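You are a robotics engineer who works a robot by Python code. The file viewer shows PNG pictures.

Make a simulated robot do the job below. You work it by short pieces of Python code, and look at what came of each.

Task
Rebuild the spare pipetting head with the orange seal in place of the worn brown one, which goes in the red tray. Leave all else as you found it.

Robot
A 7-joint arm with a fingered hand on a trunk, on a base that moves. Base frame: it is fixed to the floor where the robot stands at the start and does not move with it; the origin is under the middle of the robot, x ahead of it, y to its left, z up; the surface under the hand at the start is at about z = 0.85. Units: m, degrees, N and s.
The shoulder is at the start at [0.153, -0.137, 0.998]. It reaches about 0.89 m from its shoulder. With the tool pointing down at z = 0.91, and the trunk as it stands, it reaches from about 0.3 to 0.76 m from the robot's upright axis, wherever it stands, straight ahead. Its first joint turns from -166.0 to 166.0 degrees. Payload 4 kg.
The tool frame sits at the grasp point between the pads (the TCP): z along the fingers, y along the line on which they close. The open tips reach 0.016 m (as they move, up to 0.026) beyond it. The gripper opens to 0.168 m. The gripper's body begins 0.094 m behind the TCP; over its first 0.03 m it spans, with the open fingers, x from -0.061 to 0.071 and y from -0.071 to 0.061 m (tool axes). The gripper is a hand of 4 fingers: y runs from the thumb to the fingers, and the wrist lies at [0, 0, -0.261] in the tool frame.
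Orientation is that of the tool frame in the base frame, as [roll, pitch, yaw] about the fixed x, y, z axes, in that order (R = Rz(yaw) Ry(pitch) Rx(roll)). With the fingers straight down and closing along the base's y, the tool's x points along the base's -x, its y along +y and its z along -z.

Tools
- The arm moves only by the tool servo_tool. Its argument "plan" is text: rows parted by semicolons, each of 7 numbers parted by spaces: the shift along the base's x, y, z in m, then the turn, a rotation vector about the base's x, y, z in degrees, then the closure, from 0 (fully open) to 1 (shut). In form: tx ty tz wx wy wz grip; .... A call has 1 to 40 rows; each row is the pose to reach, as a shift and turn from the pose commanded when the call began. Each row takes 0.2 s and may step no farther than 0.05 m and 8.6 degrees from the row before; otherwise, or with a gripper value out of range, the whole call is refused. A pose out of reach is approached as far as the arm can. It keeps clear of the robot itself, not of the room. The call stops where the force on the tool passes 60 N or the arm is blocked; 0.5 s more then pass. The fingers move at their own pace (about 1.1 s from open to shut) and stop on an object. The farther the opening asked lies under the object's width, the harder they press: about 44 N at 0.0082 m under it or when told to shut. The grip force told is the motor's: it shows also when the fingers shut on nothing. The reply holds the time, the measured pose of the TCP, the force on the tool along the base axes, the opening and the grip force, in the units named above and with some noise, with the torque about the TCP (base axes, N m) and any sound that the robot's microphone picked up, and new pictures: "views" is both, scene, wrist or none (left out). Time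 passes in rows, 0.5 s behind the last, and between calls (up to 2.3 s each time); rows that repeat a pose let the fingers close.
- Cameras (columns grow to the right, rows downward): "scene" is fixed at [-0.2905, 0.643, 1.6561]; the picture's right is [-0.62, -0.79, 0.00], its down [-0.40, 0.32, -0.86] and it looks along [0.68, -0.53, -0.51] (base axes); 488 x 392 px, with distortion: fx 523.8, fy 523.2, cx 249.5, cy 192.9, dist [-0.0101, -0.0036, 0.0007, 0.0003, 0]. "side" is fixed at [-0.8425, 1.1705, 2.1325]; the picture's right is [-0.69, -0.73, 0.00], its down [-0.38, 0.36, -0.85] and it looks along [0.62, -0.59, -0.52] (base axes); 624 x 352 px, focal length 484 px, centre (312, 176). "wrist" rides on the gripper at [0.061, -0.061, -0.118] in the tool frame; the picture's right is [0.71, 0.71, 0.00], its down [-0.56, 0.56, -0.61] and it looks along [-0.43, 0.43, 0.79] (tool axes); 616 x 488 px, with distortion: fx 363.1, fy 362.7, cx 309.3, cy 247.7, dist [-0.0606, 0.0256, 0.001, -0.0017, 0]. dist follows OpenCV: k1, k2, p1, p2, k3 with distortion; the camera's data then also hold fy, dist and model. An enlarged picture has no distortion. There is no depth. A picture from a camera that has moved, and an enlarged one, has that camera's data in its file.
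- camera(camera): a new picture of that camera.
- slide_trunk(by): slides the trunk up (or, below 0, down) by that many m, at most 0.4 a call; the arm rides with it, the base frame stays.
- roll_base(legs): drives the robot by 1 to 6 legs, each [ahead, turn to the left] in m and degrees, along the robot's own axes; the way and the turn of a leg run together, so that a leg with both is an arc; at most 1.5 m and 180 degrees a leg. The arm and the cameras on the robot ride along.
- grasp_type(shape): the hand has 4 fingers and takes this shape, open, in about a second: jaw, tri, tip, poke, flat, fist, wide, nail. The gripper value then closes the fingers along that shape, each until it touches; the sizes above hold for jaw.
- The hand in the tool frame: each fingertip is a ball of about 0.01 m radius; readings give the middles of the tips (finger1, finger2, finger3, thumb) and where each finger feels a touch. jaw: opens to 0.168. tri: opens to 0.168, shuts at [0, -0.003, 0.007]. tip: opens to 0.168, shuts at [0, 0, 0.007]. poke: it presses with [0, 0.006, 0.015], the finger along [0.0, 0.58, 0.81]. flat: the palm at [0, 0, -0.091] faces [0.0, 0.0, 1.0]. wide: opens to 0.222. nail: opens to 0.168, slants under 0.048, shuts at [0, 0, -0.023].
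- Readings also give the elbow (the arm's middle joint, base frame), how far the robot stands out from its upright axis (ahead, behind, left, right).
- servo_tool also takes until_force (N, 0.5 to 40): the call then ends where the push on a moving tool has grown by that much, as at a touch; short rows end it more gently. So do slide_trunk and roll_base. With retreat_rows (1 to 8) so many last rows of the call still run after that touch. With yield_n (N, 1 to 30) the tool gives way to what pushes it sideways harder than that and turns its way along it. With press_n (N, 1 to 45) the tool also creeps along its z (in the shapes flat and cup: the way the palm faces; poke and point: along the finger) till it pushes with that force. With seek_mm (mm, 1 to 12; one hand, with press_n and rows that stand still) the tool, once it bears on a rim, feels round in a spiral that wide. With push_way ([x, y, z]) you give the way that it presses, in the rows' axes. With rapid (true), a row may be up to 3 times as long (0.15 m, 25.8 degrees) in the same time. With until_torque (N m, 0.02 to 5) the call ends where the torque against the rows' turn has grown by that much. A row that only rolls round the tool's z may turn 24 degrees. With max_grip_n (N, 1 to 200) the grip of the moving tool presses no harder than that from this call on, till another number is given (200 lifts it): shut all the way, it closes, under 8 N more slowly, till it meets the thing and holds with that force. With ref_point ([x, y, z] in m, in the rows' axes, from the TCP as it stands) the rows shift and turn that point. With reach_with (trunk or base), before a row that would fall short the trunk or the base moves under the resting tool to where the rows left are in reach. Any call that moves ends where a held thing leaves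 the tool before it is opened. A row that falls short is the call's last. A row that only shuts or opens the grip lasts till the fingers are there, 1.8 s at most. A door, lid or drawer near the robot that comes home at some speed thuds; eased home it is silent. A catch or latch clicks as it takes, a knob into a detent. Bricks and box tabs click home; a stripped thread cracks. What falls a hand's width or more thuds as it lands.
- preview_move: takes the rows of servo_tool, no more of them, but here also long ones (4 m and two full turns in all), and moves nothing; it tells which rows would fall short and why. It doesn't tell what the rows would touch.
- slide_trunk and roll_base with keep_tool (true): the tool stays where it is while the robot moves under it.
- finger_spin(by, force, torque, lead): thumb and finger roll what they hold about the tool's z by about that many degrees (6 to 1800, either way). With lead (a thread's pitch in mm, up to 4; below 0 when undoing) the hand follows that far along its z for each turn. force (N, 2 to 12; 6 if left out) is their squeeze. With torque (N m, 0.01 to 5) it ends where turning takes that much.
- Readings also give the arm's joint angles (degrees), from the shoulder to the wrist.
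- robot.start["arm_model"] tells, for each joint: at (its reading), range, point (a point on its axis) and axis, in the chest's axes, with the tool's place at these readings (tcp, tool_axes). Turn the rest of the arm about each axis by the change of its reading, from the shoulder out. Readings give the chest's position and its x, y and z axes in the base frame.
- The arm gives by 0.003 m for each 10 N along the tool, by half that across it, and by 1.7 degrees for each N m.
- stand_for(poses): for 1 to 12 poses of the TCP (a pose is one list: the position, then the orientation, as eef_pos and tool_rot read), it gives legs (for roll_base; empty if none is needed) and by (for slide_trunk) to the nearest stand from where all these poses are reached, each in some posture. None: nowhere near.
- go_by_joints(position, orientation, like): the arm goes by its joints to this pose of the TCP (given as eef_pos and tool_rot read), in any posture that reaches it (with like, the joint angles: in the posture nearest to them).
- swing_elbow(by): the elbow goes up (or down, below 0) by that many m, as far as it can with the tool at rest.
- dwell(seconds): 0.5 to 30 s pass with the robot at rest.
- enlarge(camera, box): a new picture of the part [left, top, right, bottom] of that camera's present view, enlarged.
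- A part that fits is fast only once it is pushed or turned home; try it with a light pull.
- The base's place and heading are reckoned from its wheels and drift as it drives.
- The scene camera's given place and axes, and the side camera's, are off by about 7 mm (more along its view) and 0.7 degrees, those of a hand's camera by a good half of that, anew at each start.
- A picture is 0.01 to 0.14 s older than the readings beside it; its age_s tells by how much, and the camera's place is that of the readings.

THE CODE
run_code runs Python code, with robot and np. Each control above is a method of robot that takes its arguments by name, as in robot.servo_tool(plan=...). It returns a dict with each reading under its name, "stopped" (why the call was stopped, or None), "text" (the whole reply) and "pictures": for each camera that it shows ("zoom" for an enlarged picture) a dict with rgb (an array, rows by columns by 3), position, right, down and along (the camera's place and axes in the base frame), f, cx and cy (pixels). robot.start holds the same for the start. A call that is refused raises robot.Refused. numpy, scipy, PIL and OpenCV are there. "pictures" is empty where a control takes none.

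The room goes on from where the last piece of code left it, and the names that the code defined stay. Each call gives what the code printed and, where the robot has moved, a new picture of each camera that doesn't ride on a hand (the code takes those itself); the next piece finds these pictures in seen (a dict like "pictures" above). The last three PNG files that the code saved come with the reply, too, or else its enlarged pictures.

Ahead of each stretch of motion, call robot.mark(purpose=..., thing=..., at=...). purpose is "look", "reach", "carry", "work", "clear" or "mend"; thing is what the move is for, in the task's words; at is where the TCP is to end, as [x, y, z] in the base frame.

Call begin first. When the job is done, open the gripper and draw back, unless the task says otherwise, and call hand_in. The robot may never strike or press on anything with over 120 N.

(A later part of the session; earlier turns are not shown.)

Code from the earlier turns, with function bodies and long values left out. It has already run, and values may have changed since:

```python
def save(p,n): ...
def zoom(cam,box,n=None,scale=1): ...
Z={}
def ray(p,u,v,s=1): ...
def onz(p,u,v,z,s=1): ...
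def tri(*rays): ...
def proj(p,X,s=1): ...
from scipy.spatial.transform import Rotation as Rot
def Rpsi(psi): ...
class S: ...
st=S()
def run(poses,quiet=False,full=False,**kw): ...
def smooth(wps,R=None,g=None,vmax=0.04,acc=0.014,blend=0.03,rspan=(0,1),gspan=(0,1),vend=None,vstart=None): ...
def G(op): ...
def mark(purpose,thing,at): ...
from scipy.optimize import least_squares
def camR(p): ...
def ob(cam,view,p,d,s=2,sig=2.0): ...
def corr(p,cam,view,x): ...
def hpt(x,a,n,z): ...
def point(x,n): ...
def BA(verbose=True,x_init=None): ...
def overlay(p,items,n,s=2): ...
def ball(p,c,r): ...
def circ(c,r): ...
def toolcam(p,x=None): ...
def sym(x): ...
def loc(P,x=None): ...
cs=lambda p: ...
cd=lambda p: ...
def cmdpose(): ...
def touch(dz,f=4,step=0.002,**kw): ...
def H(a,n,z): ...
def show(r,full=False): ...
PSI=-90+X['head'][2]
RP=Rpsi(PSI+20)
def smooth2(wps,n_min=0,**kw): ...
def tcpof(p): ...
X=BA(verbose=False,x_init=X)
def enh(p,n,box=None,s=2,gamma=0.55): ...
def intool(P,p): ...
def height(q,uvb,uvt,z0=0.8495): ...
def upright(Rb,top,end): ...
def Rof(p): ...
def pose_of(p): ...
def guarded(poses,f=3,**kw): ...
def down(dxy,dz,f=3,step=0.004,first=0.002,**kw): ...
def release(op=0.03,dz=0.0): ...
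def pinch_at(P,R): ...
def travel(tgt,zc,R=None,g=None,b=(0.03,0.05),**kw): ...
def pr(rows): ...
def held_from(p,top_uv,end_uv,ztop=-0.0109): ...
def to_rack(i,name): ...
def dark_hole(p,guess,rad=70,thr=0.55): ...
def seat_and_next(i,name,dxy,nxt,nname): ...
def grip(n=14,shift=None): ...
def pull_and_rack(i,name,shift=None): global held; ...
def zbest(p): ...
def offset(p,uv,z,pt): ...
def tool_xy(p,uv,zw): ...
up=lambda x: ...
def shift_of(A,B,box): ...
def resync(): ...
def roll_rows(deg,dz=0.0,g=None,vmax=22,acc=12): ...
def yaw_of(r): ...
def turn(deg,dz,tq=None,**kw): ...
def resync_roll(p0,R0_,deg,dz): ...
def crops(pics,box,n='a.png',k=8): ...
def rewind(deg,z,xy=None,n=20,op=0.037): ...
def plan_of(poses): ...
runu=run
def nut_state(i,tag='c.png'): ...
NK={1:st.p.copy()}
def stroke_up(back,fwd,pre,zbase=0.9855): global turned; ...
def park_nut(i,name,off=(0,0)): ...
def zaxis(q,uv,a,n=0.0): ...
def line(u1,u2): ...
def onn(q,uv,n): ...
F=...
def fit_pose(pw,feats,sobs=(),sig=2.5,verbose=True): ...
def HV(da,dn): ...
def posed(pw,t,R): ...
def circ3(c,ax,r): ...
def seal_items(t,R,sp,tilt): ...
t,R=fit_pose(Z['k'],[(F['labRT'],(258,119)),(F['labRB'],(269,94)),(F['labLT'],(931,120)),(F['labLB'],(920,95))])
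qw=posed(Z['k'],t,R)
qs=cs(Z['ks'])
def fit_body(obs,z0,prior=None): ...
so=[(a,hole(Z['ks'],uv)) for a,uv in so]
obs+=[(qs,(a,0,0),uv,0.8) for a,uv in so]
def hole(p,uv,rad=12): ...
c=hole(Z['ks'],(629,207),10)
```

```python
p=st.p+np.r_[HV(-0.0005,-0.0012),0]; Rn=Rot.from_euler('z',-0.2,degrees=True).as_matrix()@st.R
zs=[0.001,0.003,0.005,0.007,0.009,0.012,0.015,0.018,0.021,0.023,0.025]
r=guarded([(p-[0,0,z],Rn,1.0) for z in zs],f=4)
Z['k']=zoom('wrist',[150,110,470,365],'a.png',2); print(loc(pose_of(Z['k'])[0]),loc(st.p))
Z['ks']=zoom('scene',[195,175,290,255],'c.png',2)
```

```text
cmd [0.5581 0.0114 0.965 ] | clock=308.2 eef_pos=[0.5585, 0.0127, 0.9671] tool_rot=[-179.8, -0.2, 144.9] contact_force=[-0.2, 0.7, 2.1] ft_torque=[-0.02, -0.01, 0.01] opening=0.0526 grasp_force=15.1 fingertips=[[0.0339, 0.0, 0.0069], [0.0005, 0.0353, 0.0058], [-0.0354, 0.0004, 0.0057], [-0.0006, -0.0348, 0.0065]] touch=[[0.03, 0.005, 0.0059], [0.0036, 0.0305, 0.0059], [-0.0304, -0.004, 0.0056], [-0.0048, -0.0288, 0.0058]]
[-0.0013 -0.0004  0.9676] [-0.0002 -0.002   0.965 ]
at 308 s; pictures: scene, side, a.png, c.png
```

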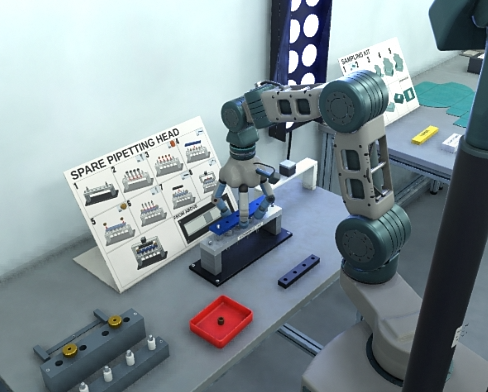

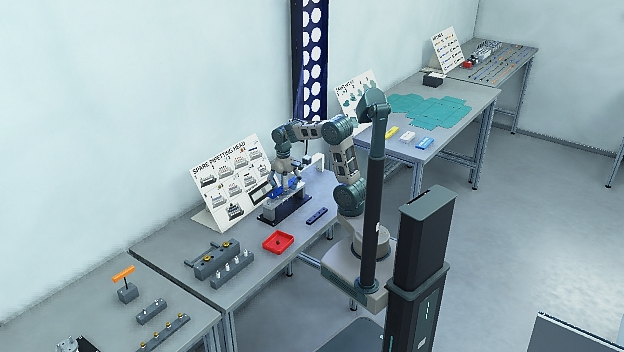

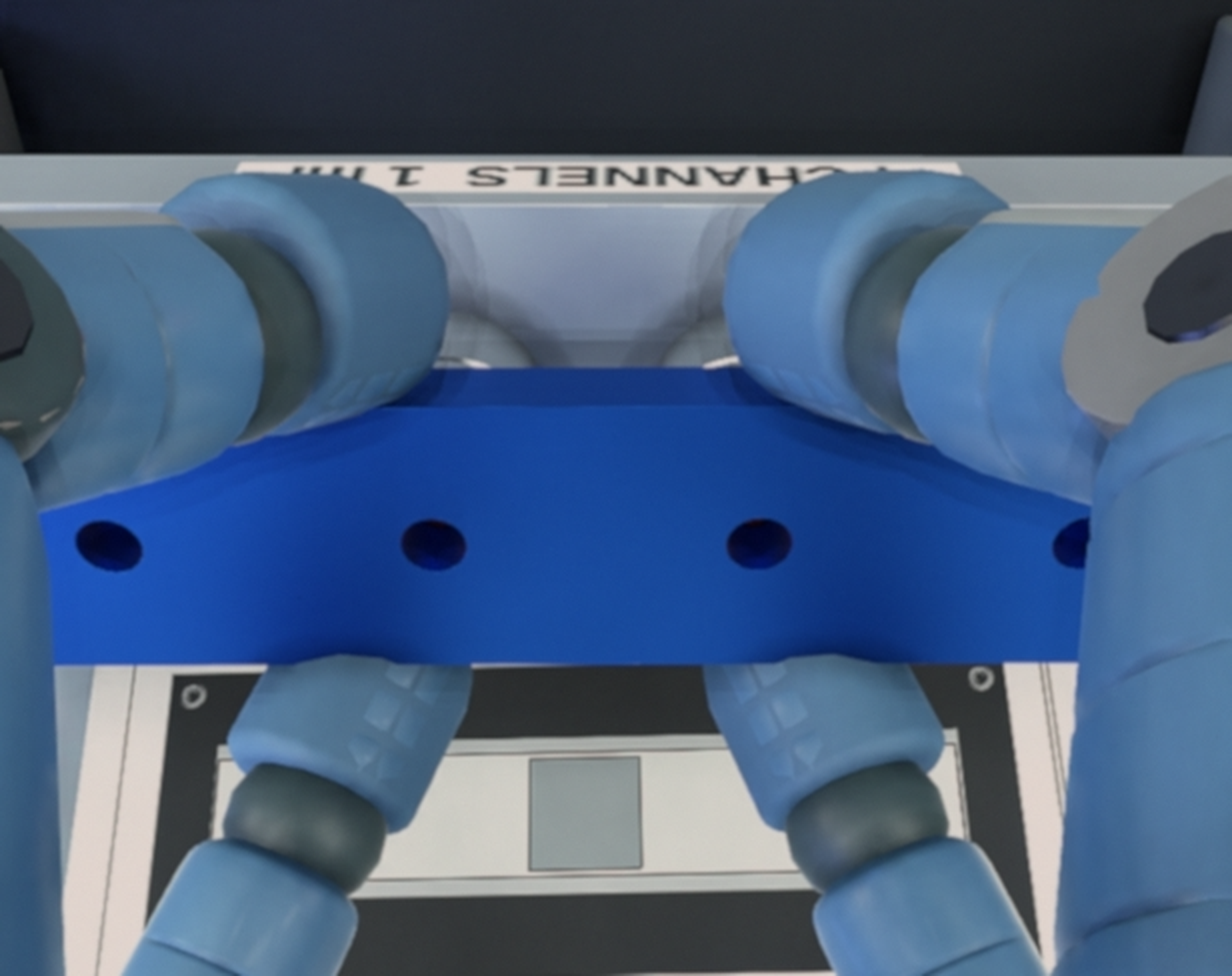

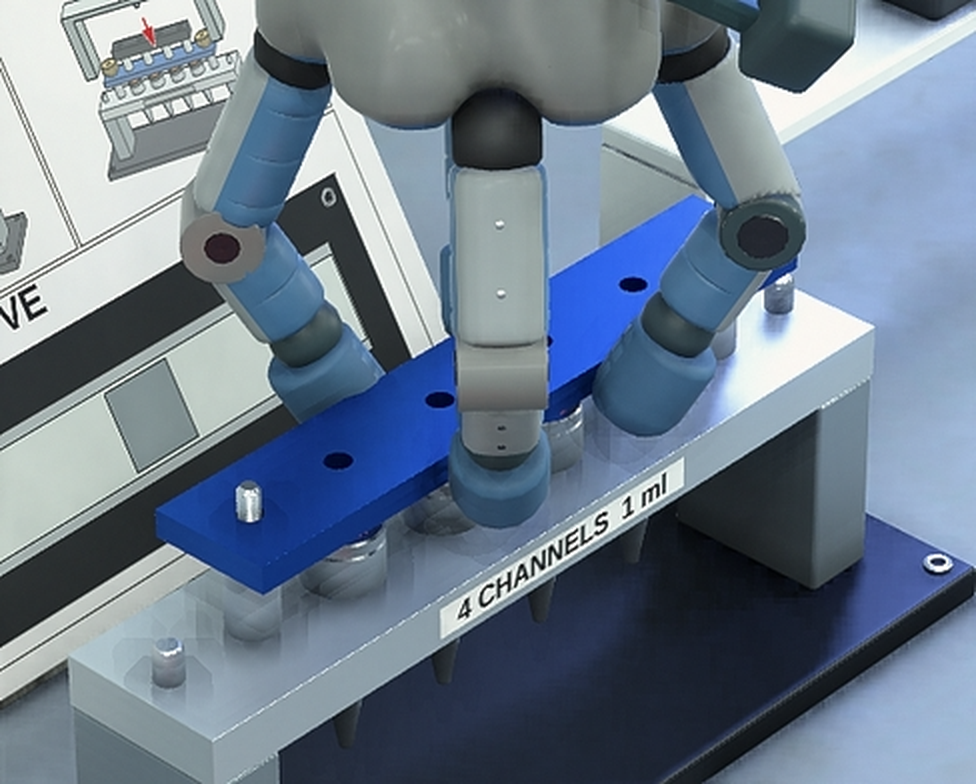

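```python
mark('clear','blue plate',st.p+[0,0,0.05])
release(0.072,dz=0.0015)
def to_parked_nut(i,name,zc=(1.04,1.0),**kw):
    tgt=np.r_[NK[i][:2],0.9242]
    mark('reach',name,tgt)
    rows=travel(tgt,zc,R=RP,g=G(0.04),b=(0.035,0.04),vend=0.005,gspan=(0.2,0.5),**kw); print(len(rows),robot.preview_move(plan=plan_of(rows))['text'][:40])
    r=run(rows)
    Z['k']=zoom('wrist',[200,120,420,300],'a.png',2); print(loc(pose_of(Z['k'])[0]),loc(st.p))
    Z['ks']=zoom('scene',[195,175,290,255],'c.png',2)
to_parked_nut(2,'right thumb nut',rspan=(0.15,0.8))
```

```text
cmd [0.5581 0.0114 0.9665] | clock=308.9 eef_pos=[0.5585, 0.0127, 0.967] tool_rot=[-179.7, -0.1, 145.0] contact_force=[0.9, 0.0, -0.7] ft_torque=[-0.01, -0.02, 0.0] opening=0.0616 grasp_force=0.1 fingertips=[[0.0398, -0.0002, 0.0065], [0.0, 0.0401, 0.0062], [-0.0402, 0.0006, 0.0056], [-0.0002, -0.0393, 0.0057]]
19 every row is in reach
fingertips at the 
cmd [0.4603 0.4001 0.9242] | clock=313.2 eef_pos=[0.4613, 0.4012, 0.9228] tool_rot=[-179.7, 0.1, 120.3] contact_force=[-0.1, -0.1, -0.1] ft_torque=[0.02, -0.01, 0.0] opening=0.0397 grasp_force=0.1 fingertips=[[0.029, -0.0001, 0.0068], [0.0004, 0.0297, 0.0066], [-0.029, -0.0004, 0.0064], [-0.0003, -0.0288, 0.0072]]
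[ 0.4007 -0.029   0.924 ] [ 0.3996 -0.0304  0.9242]
at 313 s; pictures: scene, side, a.png, c.png
```

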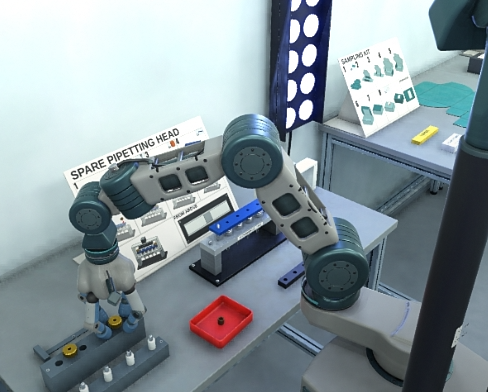

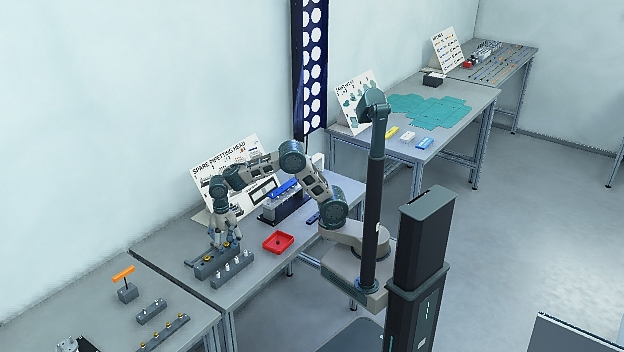

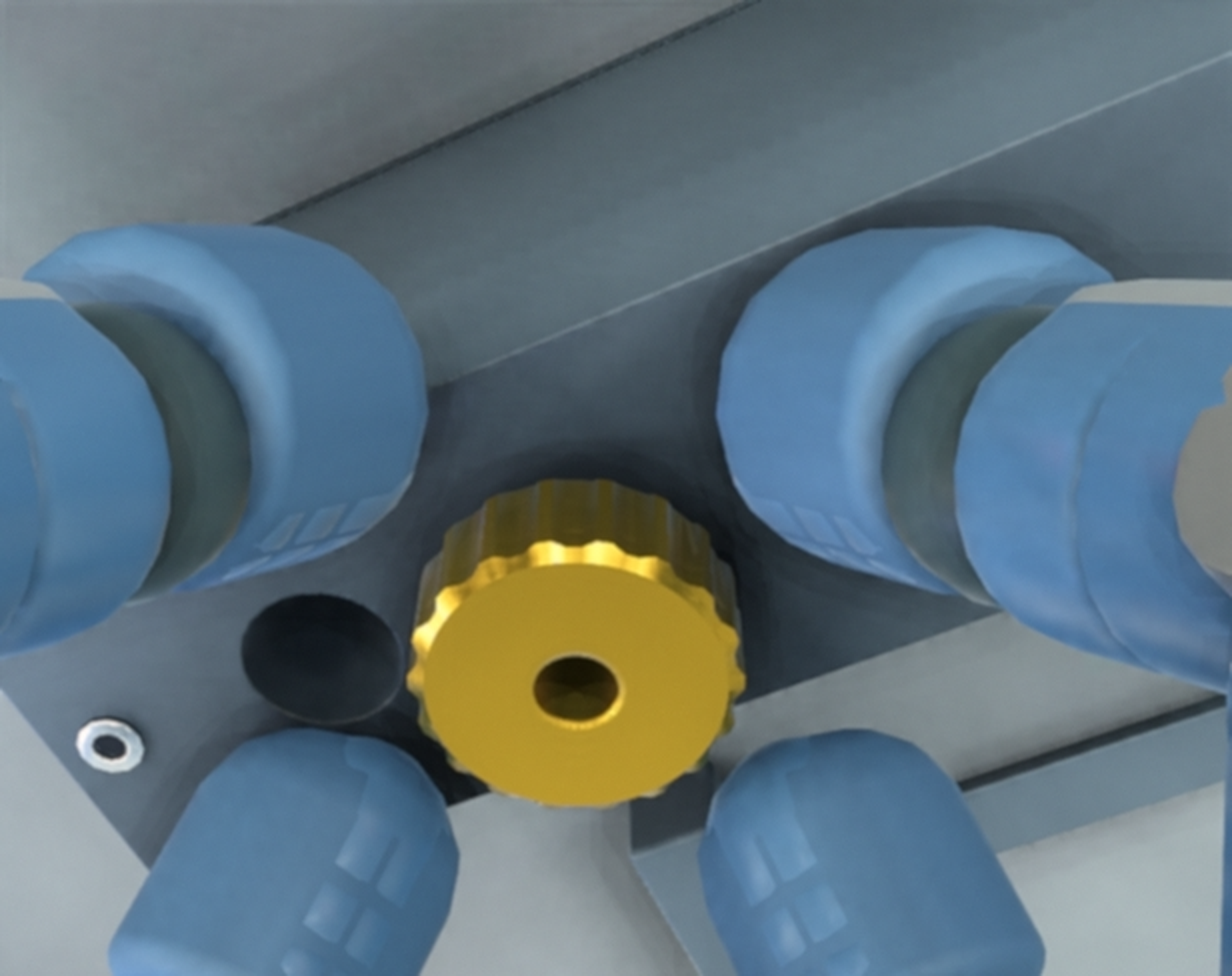

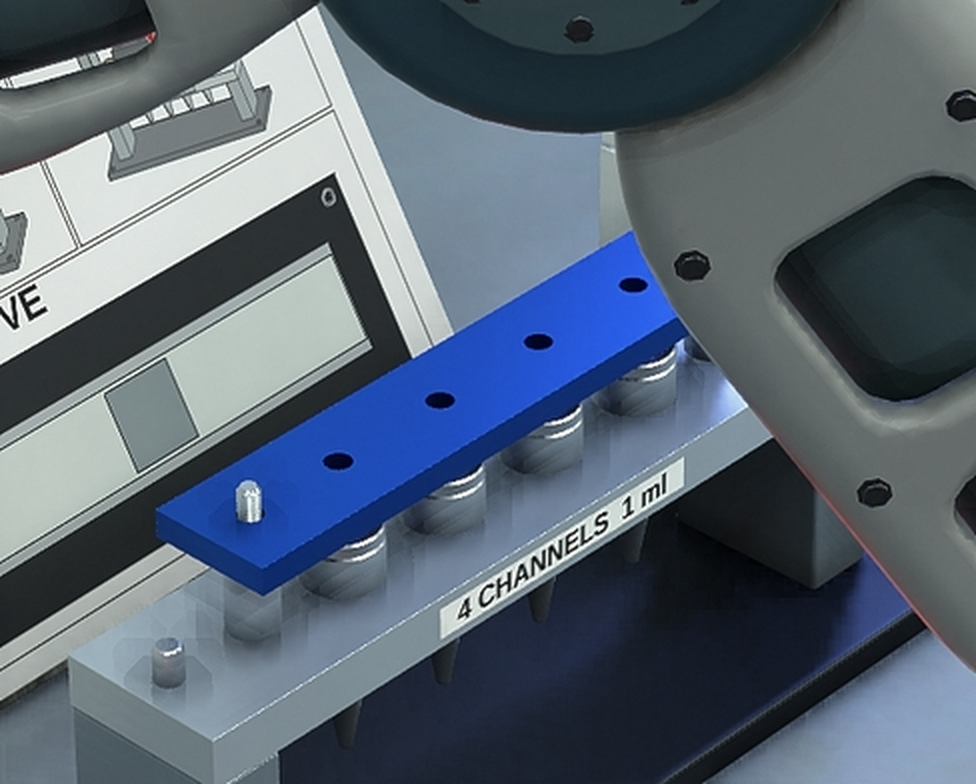

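```python
r=grip(20); tp=np.mean([x for x in r['touch'] if x],0); print(tp)
Z['ng']=zoom('wrist',[200,120,420,300],'b.png',2)
RS2=Rpsi(PSI+20+116)
tgt=hpt(X,-0.0841,-0.0006,0.9990)
mark('carry','right thumb nut',tgt-[0,0,0.009])
rows=smooth([np.r_[st.p[:2],1.02],np.r_[tgt[:2],1.05],tgt],R=RS2,blend=[0.04,0.022],vend=0.004,vstart=0.007,rspan=(0.04,0.9)); print(len(rows),robot.preview_move(plan=plan_of(rows))['text'][:40])
r=run(rows); print(r['joint angles'])
Z['k']=zoom('wrist',[200,120,420,300],'a.png',2); print(loc(pose_of(Z['k'])[0]),loc(st.p))
Z['ks']=zoom('scene',[230,175,300,231],'c.png',2)
```

```text
cmd [0.4603 0.4001 0.9242] | clock=314.8 eef_pos=[0.4614, 0.4011, 0.9227] tool_rot=[-179.8, 0.1, 120.3] contact_force=[-0.5, 0.4, -0.1] ft_torque=[-0.01, -0.01, 0.0] opening=0.0224 grasp_force=20.2 fingertips=[[0.0199, -0.0004, 0.0061], [0.0004, 0.0196, 0.0064], [-0.0194, -0.0002, 0.0054], [-0.0007, -0.0189, 0.0047]] touch=[[0.0132, -0.0007, 0.0069], [0.0011, 0.0137, 0.006], [-0.0124, 0.0014, 0.0063], [-0.0012, -0.0126, 0.006]]
    mean force: [0.15, 0.06, 0.28]
[0.0002 0.0005 0.0063]
25 every row is in reach
fingertips at the 
cmd [ 0.5742 -0.071   0.999 ] | clock=320.1 eef_pos=[0.5742, -0.0713, 0.9995] tool_rot=[-179.7, 0.0, -123.9] contact_force=[0.0, -0.4, -0.8] ft_torque=[0.01, 0.01, -0.01] opening=0.0223 grasp_force=20.4 fingertips=[[0.0199, -0.0004, 0.0061], [0.0004, 0.0196, 0.0064], [-0.0194, -0.0002, 0.0054], [-0.0003, -0.0187, 0.0059]] touch=[[0.0129, -0.0016, 0.0058], [0.001, 0.0128, 0.0067], [-0.0137, 0.0012, 0.0054], [-0.0014, -0.0133, 0.0062]]
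[33.1, -36.3, 12.5, 96.7, 0.4, 70.6, -143.2]
[-0.0847  0.0007  1.0001] [-0.0841 -0.0006  0.999 ]
at 320 s; pictures: scene, side, b.png, a.png, c.png
```

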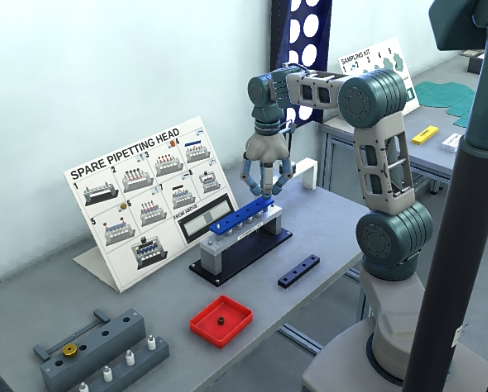

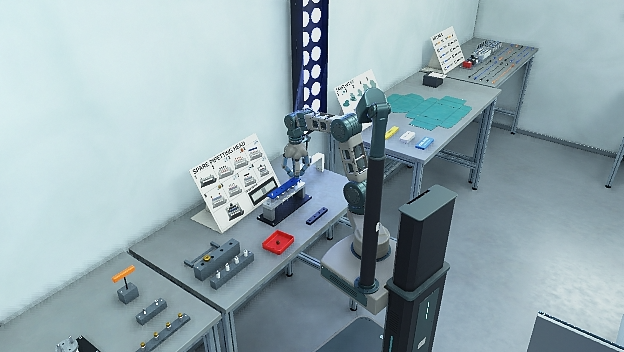

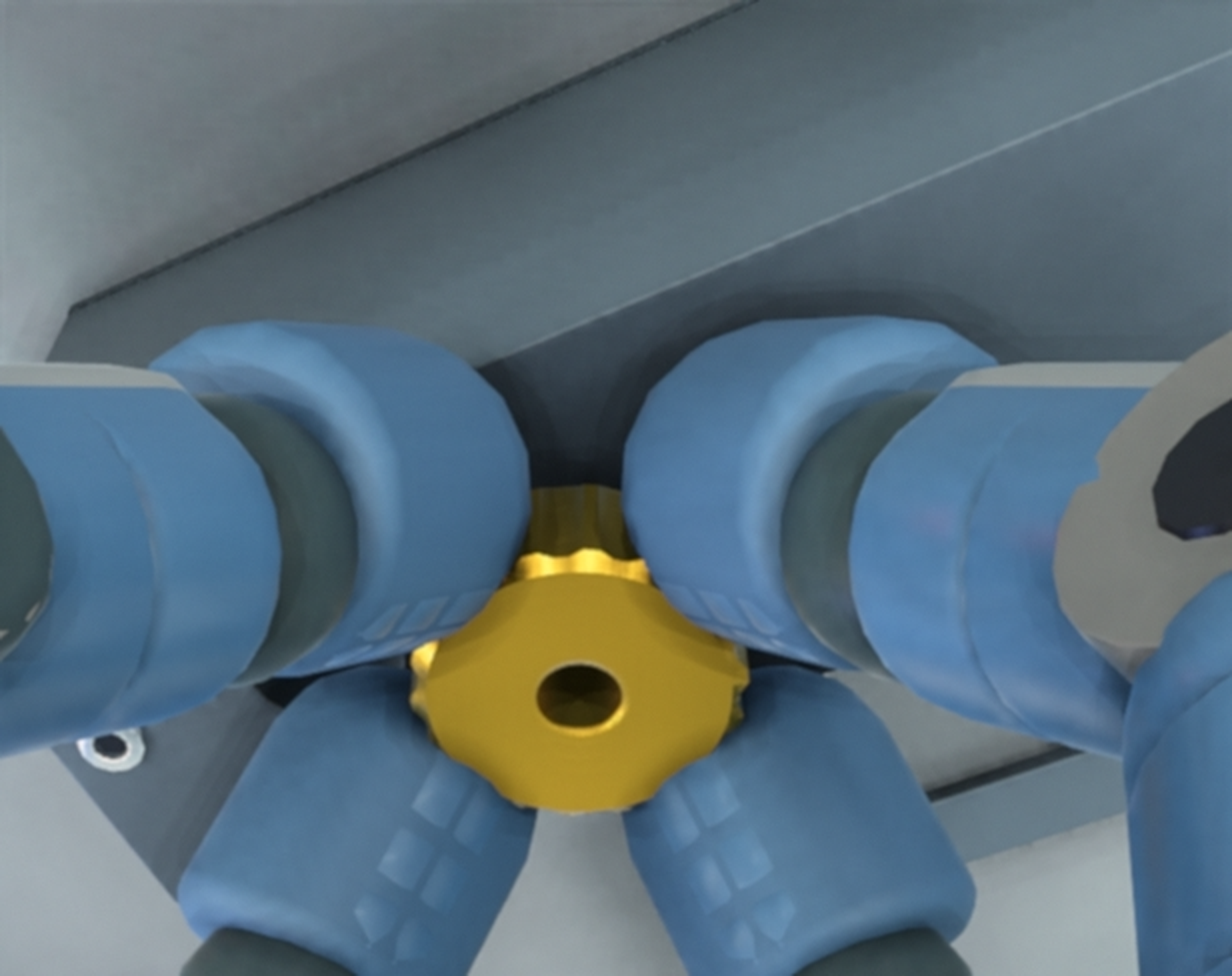

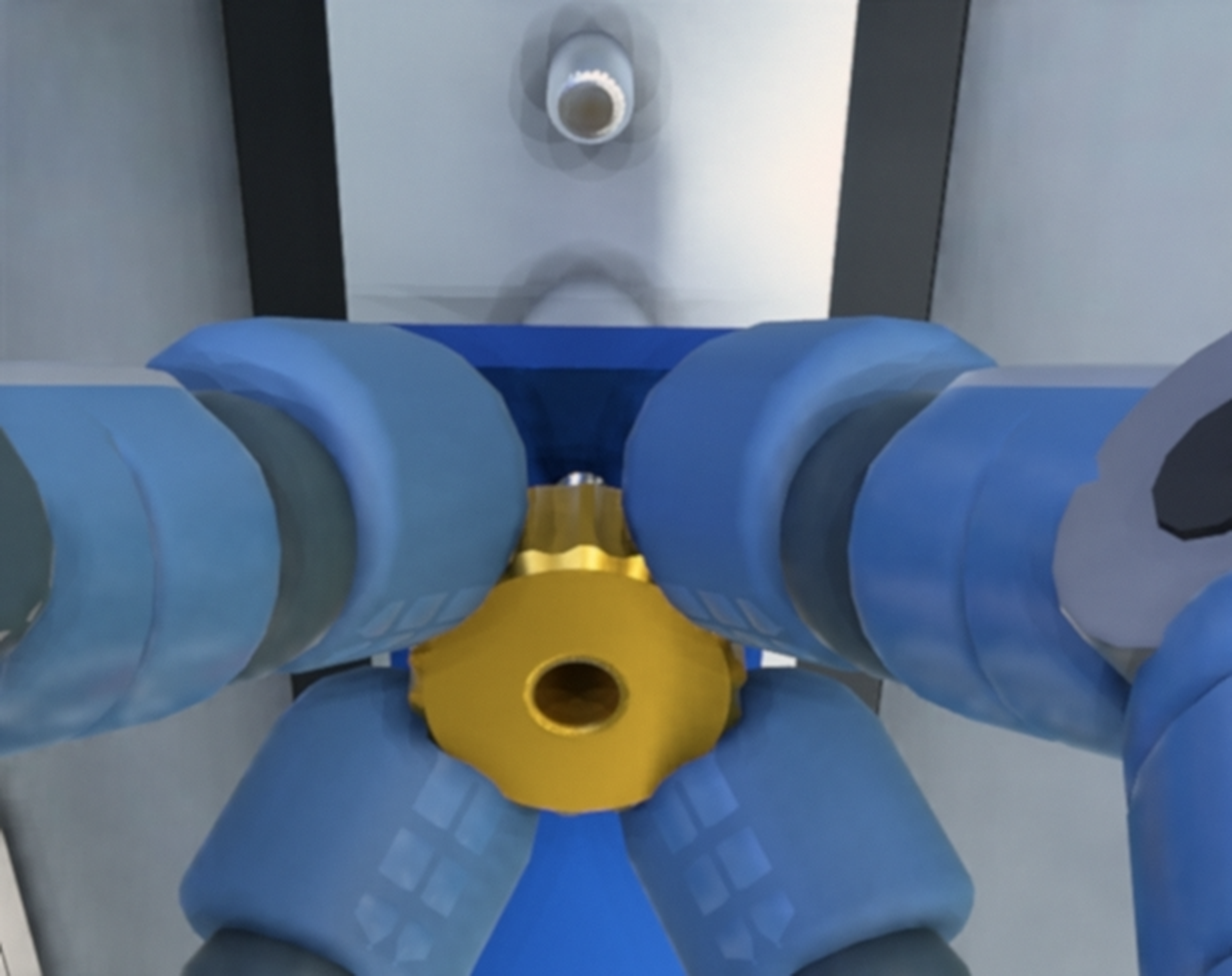

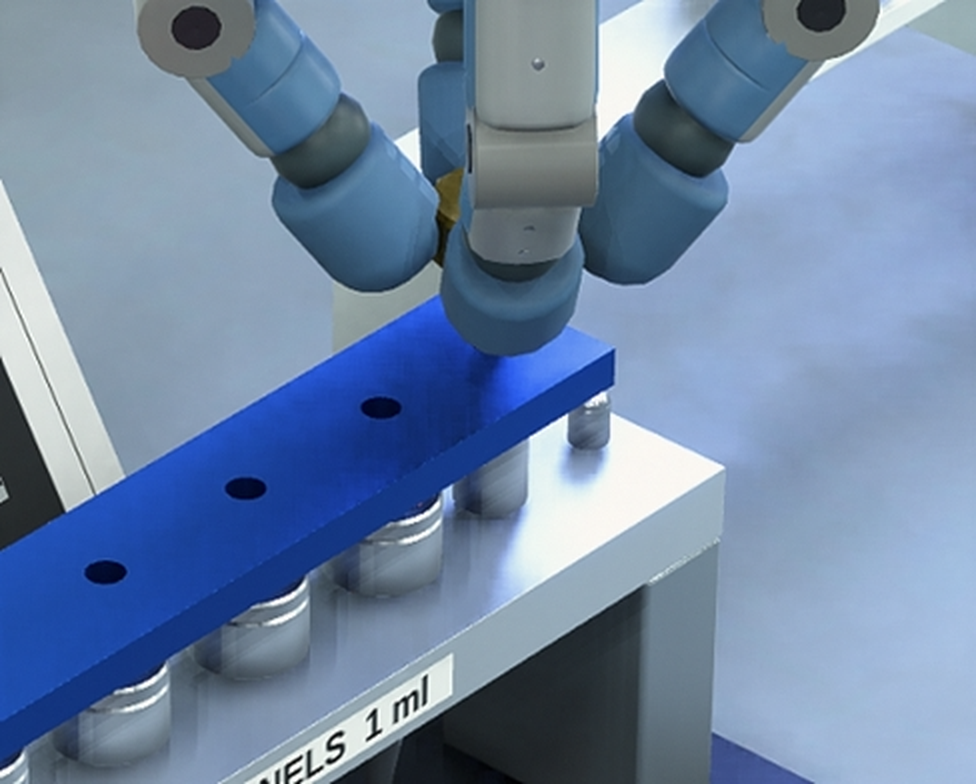

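```python
import inspect
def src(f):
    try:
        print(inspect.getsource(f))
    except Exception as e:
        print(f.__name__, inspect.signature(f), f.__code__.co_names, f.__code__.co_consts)
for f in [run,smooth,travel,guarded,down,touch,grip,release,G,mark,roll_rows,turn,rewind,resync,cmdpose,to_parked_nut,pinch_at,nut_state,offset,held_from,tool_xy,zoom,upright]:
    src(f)
print(st.p,st.g)
```

```text
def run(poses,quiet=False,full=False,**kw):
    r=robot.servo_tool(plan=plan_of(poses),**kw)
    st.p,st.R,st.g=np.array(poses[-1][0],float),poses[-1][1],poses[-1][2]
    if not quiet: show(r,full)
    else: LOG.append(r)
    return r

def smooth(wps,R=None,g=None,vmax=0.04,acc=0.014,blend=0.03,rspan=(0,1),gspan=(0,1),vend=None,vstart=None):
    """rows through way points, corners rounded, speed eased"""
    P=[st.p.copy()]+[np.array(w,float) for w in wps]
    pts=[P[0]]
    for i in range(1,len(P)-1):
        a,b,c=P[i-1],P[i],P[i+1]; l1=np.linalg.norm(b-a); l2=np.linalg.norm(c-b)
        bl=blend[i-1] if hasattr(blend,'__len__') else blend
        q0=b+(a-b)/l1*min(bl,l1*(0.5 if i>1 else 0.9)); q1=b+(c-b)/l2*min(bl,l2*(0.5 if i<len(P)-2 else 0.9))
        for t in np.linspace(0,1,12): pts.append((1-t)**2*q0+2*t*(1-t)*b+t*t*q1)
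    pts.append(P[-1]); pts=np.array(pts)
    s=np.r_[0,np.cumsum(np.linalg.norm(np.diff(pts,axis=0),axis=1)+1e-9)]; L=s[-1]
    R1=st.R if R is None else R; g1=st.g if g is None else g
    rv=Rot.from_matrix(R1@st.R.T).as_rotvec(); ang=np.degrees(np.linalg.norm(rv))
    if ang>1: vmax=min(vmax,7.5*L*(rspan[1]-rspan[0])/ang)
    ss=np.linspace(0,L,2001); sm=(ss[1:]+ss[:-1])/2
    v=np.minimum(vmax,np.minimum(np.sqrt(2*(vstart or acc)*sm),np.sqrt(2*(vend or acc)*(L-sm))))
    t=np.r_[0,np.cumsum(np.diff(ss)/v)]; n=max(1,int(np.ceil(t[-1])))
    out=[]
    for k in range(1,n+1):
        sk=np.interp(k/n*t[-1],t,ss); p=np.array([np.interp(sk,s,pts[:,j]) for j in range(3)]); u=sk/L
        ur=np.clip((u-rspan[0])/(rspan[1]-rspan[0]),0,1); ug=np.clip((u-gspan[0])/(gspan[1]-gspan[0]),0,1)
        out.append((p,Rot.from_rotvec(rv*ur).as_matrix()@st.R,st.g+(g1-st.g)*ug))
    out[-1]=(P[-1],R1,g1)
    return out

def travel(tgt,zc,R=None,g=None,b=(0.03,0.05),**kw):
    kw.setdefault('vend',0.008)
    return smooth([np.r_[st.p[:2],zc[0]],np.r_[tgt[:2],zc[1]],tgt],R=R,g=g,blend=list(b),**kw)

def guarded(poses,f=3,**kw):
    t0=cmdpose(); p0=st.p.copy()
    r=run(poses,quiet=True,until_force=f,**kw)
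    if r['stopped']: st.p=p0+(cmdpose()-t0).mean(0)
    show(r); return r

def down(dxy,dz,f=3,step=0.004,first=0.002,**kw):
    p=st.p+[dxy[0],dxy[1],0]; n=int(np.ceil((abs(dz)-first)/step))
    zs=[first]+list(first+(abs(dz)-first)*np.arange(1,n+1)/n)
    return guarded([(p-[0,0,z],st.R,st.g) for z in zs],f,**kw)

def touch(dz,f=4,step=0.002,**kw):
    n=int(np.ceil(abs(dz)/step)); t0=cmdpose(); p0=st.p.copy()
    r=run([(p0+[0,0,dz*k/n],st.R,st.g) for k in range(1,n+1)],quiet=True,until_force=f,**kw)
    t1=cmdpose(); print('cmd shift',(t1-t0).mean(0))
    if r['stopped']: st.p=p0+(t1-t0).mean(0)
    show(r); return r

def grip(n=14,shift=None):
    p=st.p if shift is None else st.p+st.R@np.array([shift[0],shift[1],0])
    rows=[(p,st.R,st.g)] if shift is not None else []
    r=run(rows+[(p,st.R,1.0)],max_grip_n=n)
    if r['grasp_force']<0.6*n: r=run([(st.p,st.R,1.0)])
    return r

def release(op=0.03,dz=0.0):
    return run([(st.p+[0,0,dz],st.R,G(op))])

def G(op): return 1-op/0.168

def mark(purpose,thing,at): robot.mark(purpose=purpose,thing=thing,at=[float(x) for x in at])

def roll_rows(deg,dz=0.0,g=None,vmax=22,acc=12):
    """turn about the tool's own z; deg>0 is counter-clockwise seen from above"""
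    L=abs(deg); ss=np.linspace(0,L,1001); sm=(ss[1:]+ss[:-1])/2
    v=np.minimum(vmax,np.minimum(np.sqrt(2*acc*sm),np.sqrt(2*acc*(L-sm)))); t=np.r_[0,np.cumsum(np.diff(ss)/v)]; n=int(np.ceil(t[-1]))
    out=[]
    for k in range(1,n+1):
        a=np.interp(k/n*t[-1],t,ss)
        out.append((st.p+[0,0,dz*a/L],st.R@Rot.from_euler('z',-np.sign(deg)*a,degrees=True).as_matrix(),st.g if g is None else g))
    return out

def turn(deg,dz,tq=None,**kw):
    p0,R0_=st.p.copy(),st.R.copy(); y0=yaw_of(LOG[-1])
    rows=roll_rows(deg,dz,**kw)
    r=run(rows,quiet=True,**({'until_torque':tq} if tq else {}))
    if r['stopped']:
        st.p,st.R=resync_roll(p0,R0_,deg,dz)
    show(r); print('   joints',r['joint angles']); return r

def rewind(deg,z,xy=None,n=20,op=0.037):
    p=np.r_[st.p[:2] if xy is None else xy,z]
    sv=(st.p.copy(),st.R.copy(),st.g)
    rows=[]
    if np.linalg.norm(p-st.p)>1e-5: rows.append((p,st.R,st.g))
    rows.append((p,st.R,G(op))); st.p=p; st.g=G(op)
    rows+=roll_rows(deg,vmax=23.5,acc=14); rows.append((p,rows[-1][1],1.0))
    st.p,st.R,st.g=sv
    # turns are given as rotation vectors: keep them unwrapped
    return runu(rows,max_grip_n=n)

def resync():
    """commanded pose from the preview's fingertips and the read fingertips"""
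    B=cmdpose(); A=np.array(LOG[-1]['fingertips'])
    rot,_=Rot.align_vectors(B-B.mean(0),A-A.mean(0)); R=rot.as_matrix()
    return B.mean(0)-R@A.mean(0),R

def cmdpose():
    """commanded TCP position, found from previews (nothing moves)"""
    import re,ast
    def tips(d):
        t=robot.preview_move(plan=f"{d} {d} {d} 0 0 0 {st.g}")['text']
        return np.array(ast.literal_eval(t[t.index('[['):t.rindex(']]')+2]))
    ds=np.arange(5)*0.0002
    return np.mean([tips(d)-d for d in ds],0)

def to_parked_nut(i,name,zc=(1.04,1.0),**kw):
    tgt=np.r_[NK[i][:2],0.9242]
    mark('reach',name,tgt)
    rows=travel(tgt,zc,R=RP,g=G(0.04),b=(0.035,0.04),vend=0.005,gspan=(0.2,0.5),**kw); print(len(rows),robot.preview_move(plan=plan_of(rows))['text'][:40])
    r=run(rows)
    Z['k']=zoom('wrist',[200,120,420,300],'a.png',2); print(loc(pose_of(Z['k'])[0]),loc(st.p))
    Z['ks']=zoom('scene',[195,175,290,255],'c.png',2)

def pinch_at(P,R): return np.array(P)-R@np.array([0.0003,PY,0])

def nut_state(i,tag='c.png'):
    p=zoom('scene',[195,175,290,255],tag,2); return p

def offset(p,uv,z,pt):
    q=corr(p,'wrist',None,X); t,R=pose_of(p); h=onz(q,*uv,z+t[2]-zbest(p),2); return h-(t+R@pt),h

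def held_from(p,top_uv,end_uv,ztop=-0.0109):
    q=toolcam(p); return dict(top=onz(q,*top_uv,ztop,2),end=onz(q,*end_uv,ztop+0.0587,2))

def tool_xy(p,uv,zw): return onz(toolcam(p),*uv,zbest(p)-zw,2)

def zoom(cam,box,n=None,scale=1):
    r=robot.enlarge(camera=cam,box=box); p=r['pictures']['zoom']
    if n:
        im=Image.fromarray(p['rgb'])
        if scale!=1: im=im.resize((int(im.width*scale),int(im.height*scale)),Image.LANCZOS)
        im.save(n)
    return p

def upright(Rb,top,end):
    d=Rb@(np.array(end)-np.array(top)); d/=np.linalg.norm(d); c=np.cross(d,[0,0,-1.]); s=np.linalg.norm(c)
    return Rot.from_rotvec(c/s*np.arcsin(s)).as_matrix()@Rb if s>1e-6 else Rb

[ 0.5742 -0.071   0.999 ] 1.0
at 320 s; pictures: none, as the robot has not moved
```

```python
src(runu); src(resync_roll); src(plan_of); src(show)
mark('carry','right thumb nut',[0.5742,-0.071,0.989])
r=down((-0.0002,0.0002),-0.012,f=3,step=0.003)
print(st.p, loc(st.p))
Z['k']=zoom('wrist',[200,120,420,300],'a.png',2)
Z['ks']=zoom('scene',[195,175,290,255],'c.png',2)
```

```text
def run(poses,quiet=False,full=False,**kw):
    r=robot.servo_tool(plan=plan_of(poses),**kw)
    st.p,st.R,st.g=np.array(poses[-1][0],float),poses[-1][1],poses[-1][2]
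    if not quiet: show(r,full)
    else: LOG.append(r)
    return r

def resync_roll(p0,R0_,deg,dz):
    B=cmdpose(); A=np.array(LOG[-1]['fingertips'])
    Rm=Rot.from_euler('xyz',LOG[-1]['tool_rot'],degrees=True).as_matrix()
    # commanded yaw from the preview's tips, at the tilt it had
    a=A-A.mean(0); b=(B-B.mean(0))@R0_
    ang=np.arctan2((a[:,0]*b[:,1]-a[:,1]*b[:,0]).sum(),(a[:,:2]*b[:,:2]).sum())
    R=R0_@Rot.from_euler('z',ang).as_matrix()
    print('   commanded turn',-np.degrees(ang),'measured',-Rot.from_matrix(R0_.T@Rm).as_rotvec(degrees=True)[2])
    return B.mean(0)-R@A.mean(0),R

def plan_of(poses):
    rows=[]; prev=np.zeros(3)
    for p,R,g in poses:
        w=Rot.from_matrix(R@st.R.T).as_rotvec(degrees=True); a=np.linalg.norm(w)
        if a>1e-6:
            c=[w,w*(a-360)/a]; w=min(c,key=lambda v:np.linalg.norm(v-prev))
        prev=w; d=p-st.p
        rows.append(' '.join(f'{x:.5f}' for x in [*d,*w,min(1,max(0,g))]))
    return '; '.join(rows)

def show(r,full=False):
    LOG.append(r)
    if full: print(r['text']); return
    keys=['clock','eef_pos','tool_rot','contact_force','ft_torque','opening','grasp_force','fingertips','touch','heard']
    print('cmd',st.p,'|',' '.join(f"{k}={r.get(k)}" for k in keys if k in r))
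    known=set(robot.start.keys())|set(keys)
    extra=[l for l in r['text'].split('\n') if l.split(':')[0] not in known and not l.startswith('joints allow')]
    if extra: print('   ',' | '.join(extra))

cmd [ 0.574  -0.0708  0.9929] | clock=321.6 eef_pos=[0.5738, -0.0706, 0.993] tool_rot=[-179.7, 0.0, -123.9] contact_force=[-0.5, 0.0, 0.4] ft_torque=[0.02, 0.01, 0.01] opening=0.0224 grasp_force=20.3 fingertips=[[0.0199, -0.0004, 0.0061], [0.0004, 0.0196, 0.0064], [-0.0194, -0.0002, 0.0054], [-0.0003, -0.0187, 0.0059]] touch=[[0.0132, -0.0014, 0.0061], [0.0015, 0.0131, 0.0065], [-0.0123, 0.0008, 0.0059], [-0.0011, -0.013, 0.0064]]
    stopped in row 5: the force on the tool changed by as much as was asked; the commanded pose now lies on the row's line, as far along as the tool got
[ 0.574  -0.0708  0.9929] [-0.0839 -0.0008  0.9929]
at 322 s; pictures: scene, side, a.png, c.png
```

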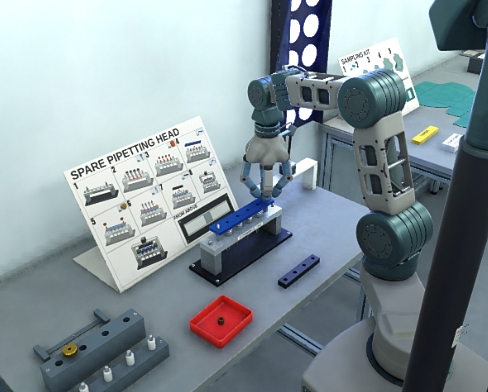

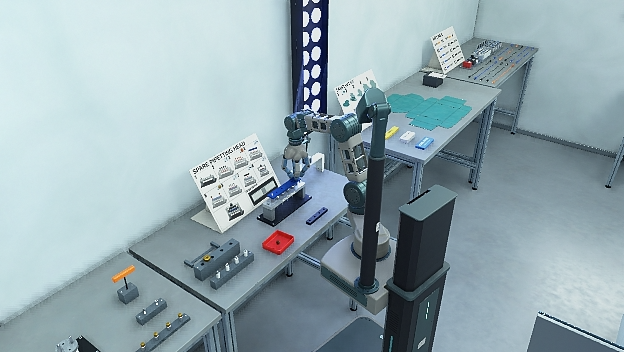

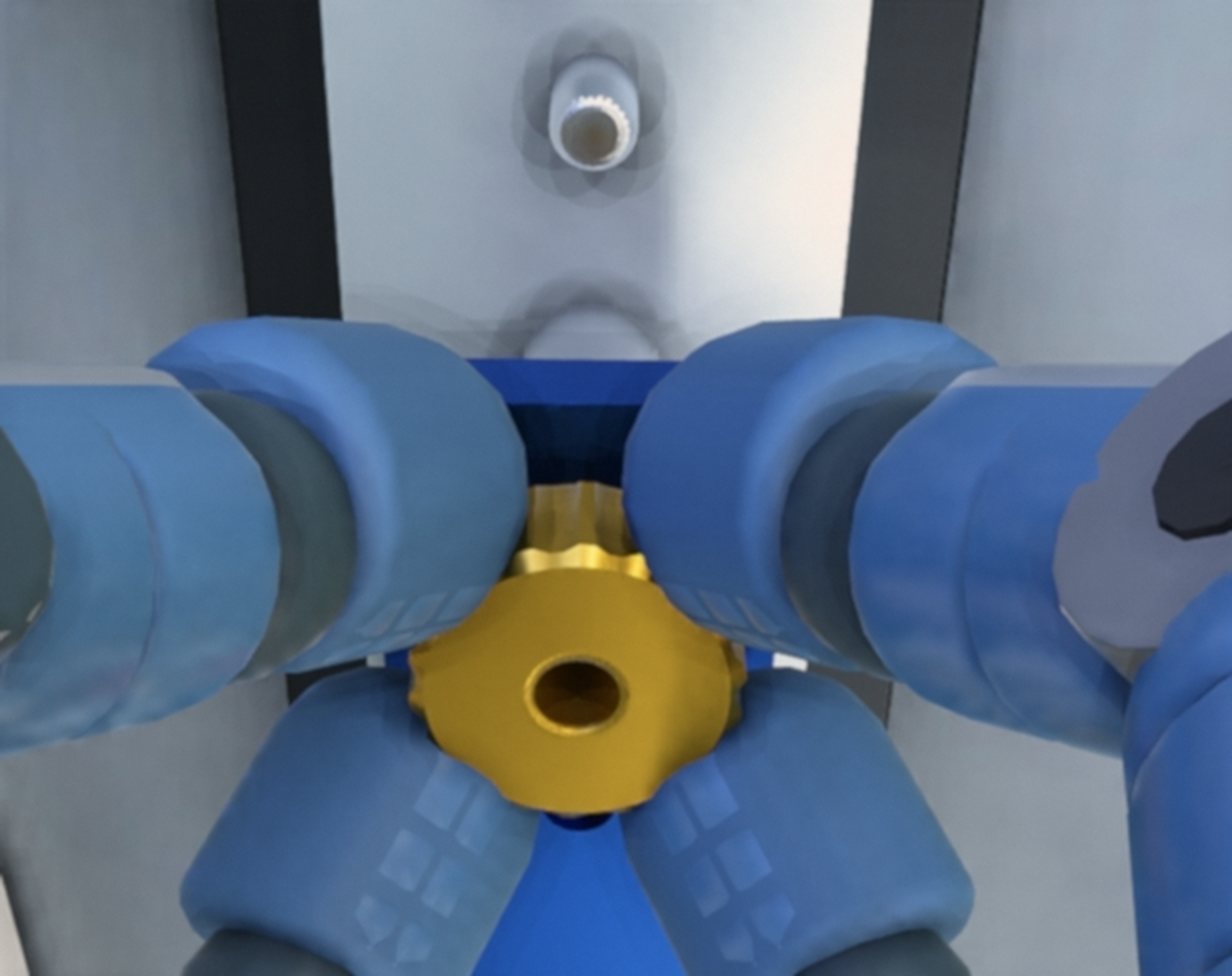

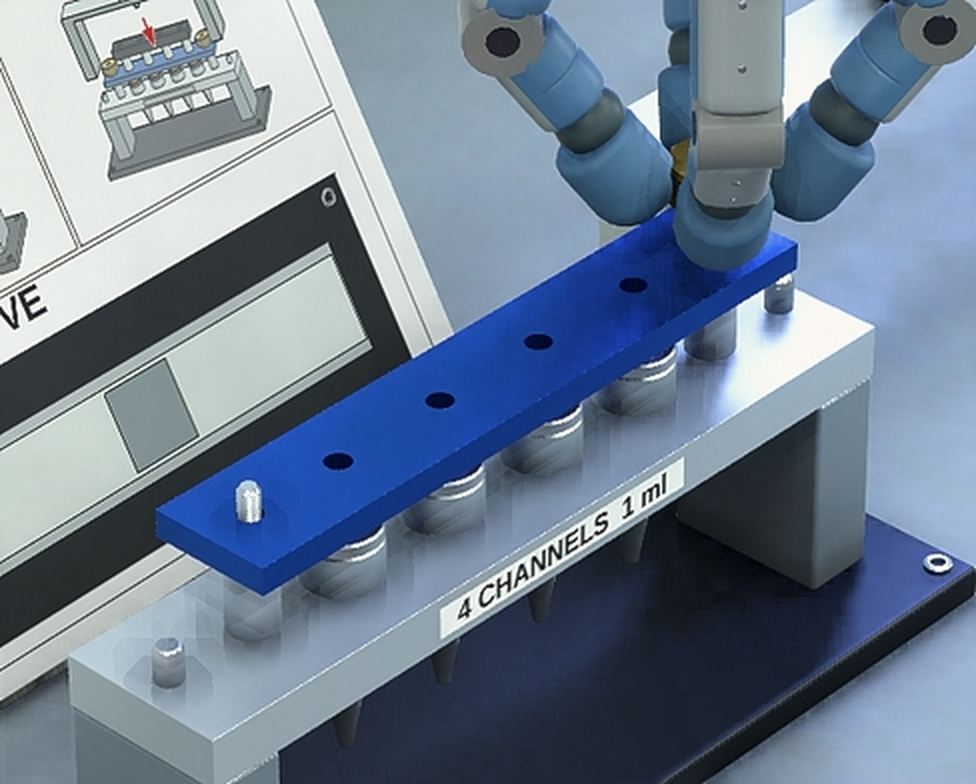

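```python
p=Z['k']; t,R=pose_of(p); print(t,loc(t),zbest(p))
q=toolcam(p)
nut=onz(q,577,695,0.0025,2); print('nut centre tool',nut)
d=tool_xy(p,(589,135),0.9434); print('dowel top tool',d)
for uv in [(470,359),(680,360)]:
    e=tool_xy(p,uv,0.9673); print('plate end?',loc(t+R@e))
for uv in [(470,403),(680,404)]:
    e=tool_xy(p,uv,0.9673); print('plate end2?',loc(t+R@e))
print('dowel',loc(t+R@d),'nut',loc(t+R@nut))
for uv in [(322,10),(341,310),(868,10),(843,310)]:
    e=tool_xy(p,uv,0.933); print('deck edge',loc(t+R@e))
for uv in [(385,660),(772,660)]:
    e=tool_xy(p,uv,0.9673); print('plate side',loc(t+R@e))
e=tool_xy(p,(579,815),0.9673); print('hole4',loc(t+R@e))
print([ (k) for k in Z.keys()])
import types
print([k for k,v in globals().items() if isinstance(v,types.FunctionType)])
```

```text
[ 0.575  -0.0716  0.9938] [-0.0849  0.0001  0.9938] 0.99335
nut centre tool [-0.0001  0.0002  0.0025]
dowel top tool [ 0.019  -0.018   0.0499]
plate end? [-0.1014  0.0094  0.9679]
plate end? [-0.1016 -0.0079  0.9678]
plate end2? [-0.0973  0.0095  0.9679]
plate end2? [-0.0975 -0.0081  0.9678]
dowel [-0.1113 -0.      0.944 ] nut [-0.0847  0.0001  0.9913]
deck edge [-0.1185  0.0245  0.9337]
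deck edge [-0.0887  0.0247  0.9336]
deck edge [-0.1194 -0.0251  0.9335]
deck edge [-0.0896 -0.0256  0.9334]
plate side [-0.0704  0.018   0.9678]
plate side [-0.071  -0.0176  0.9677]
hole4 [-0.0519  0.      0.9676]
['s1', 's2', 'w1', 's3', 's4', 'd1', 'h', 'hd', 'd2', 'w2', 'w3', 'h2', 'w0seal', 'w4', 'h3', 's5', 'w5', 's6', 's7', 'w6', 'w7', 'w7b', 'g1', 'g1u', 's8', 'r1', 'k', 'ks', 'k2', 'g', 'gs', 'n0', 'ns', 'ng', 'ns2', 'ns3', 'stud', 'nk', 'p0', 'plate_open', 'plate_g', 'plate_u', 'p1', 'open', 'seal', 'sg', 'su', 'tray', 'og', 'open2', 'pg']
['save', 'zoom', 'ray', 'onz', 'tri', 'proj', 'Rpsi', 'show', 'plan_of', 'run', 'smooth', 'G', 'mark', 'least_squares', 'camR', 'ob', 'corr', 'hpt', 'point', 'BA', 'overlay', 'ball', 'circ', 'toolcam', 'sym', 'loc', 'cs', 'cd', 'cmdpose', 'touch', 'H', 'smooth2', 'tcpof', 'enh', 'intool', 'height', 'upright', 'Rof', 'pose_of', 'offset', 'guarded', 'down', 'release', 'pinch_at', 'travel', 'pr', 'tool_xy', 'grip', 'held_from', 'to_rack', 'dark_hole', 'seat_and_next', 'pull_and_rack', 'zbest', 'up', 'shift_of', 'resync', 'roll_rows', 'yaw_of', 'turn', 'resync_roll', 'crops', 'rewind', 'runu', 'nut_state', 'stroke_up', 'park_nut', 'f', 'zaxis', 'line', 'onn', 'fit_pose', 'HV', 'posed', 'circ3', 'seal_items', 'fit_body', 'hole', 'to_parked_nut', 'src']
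at 322 s; pictures: none, as the robot has not moved
```

```python
d=HV(0.0008,-0.0001); print(d)
r=down(d[:2],-0.005,f=4,step=0.002,first=0.0002)
print(st.p, loc(st.p))
Z['k']=zoom('wrist',[200,120,420,300],'a.png',2); print(loc(pose_of(Z['k'])[0]),zbest(Z['k']))
```

```text
[-0.0002  0.0008]
cmd [ 0.5737 -0.07    0.9879] | clock=322.6 eef_pos=[0.5735, -0.0708, 0.9897] tool_rot=[-179.7, -0.1, -123.9] contact_force=[-2.3, 0.6, 0.2] ft_torque=[-0.03, 0.04, -0.01] opening=0.023 grasp_force=19.7 fingertips=[[0.0199, -0.0004, 0.0061], [0.0004, 0.0196, 0.0064], [-0.0194, -0.0002, 0.0054], [-0.0003, -0.0187, 0.0059]] touch=[[0.0127, -0.0005, 0.0061], [0.0013, 0.0128, 0.0066], [-0.012, 0.0002, 0.0062], [-0.0011, -0.0125, 0.0067]]
[ 0.5737 -0.07    0.9879] [-0.0831 -0.0009  0.9879]
[-0.0844 -0.0016  0.99  ] 0.9892833333333334
at 323 s; pictures: scene, side, a.png
```

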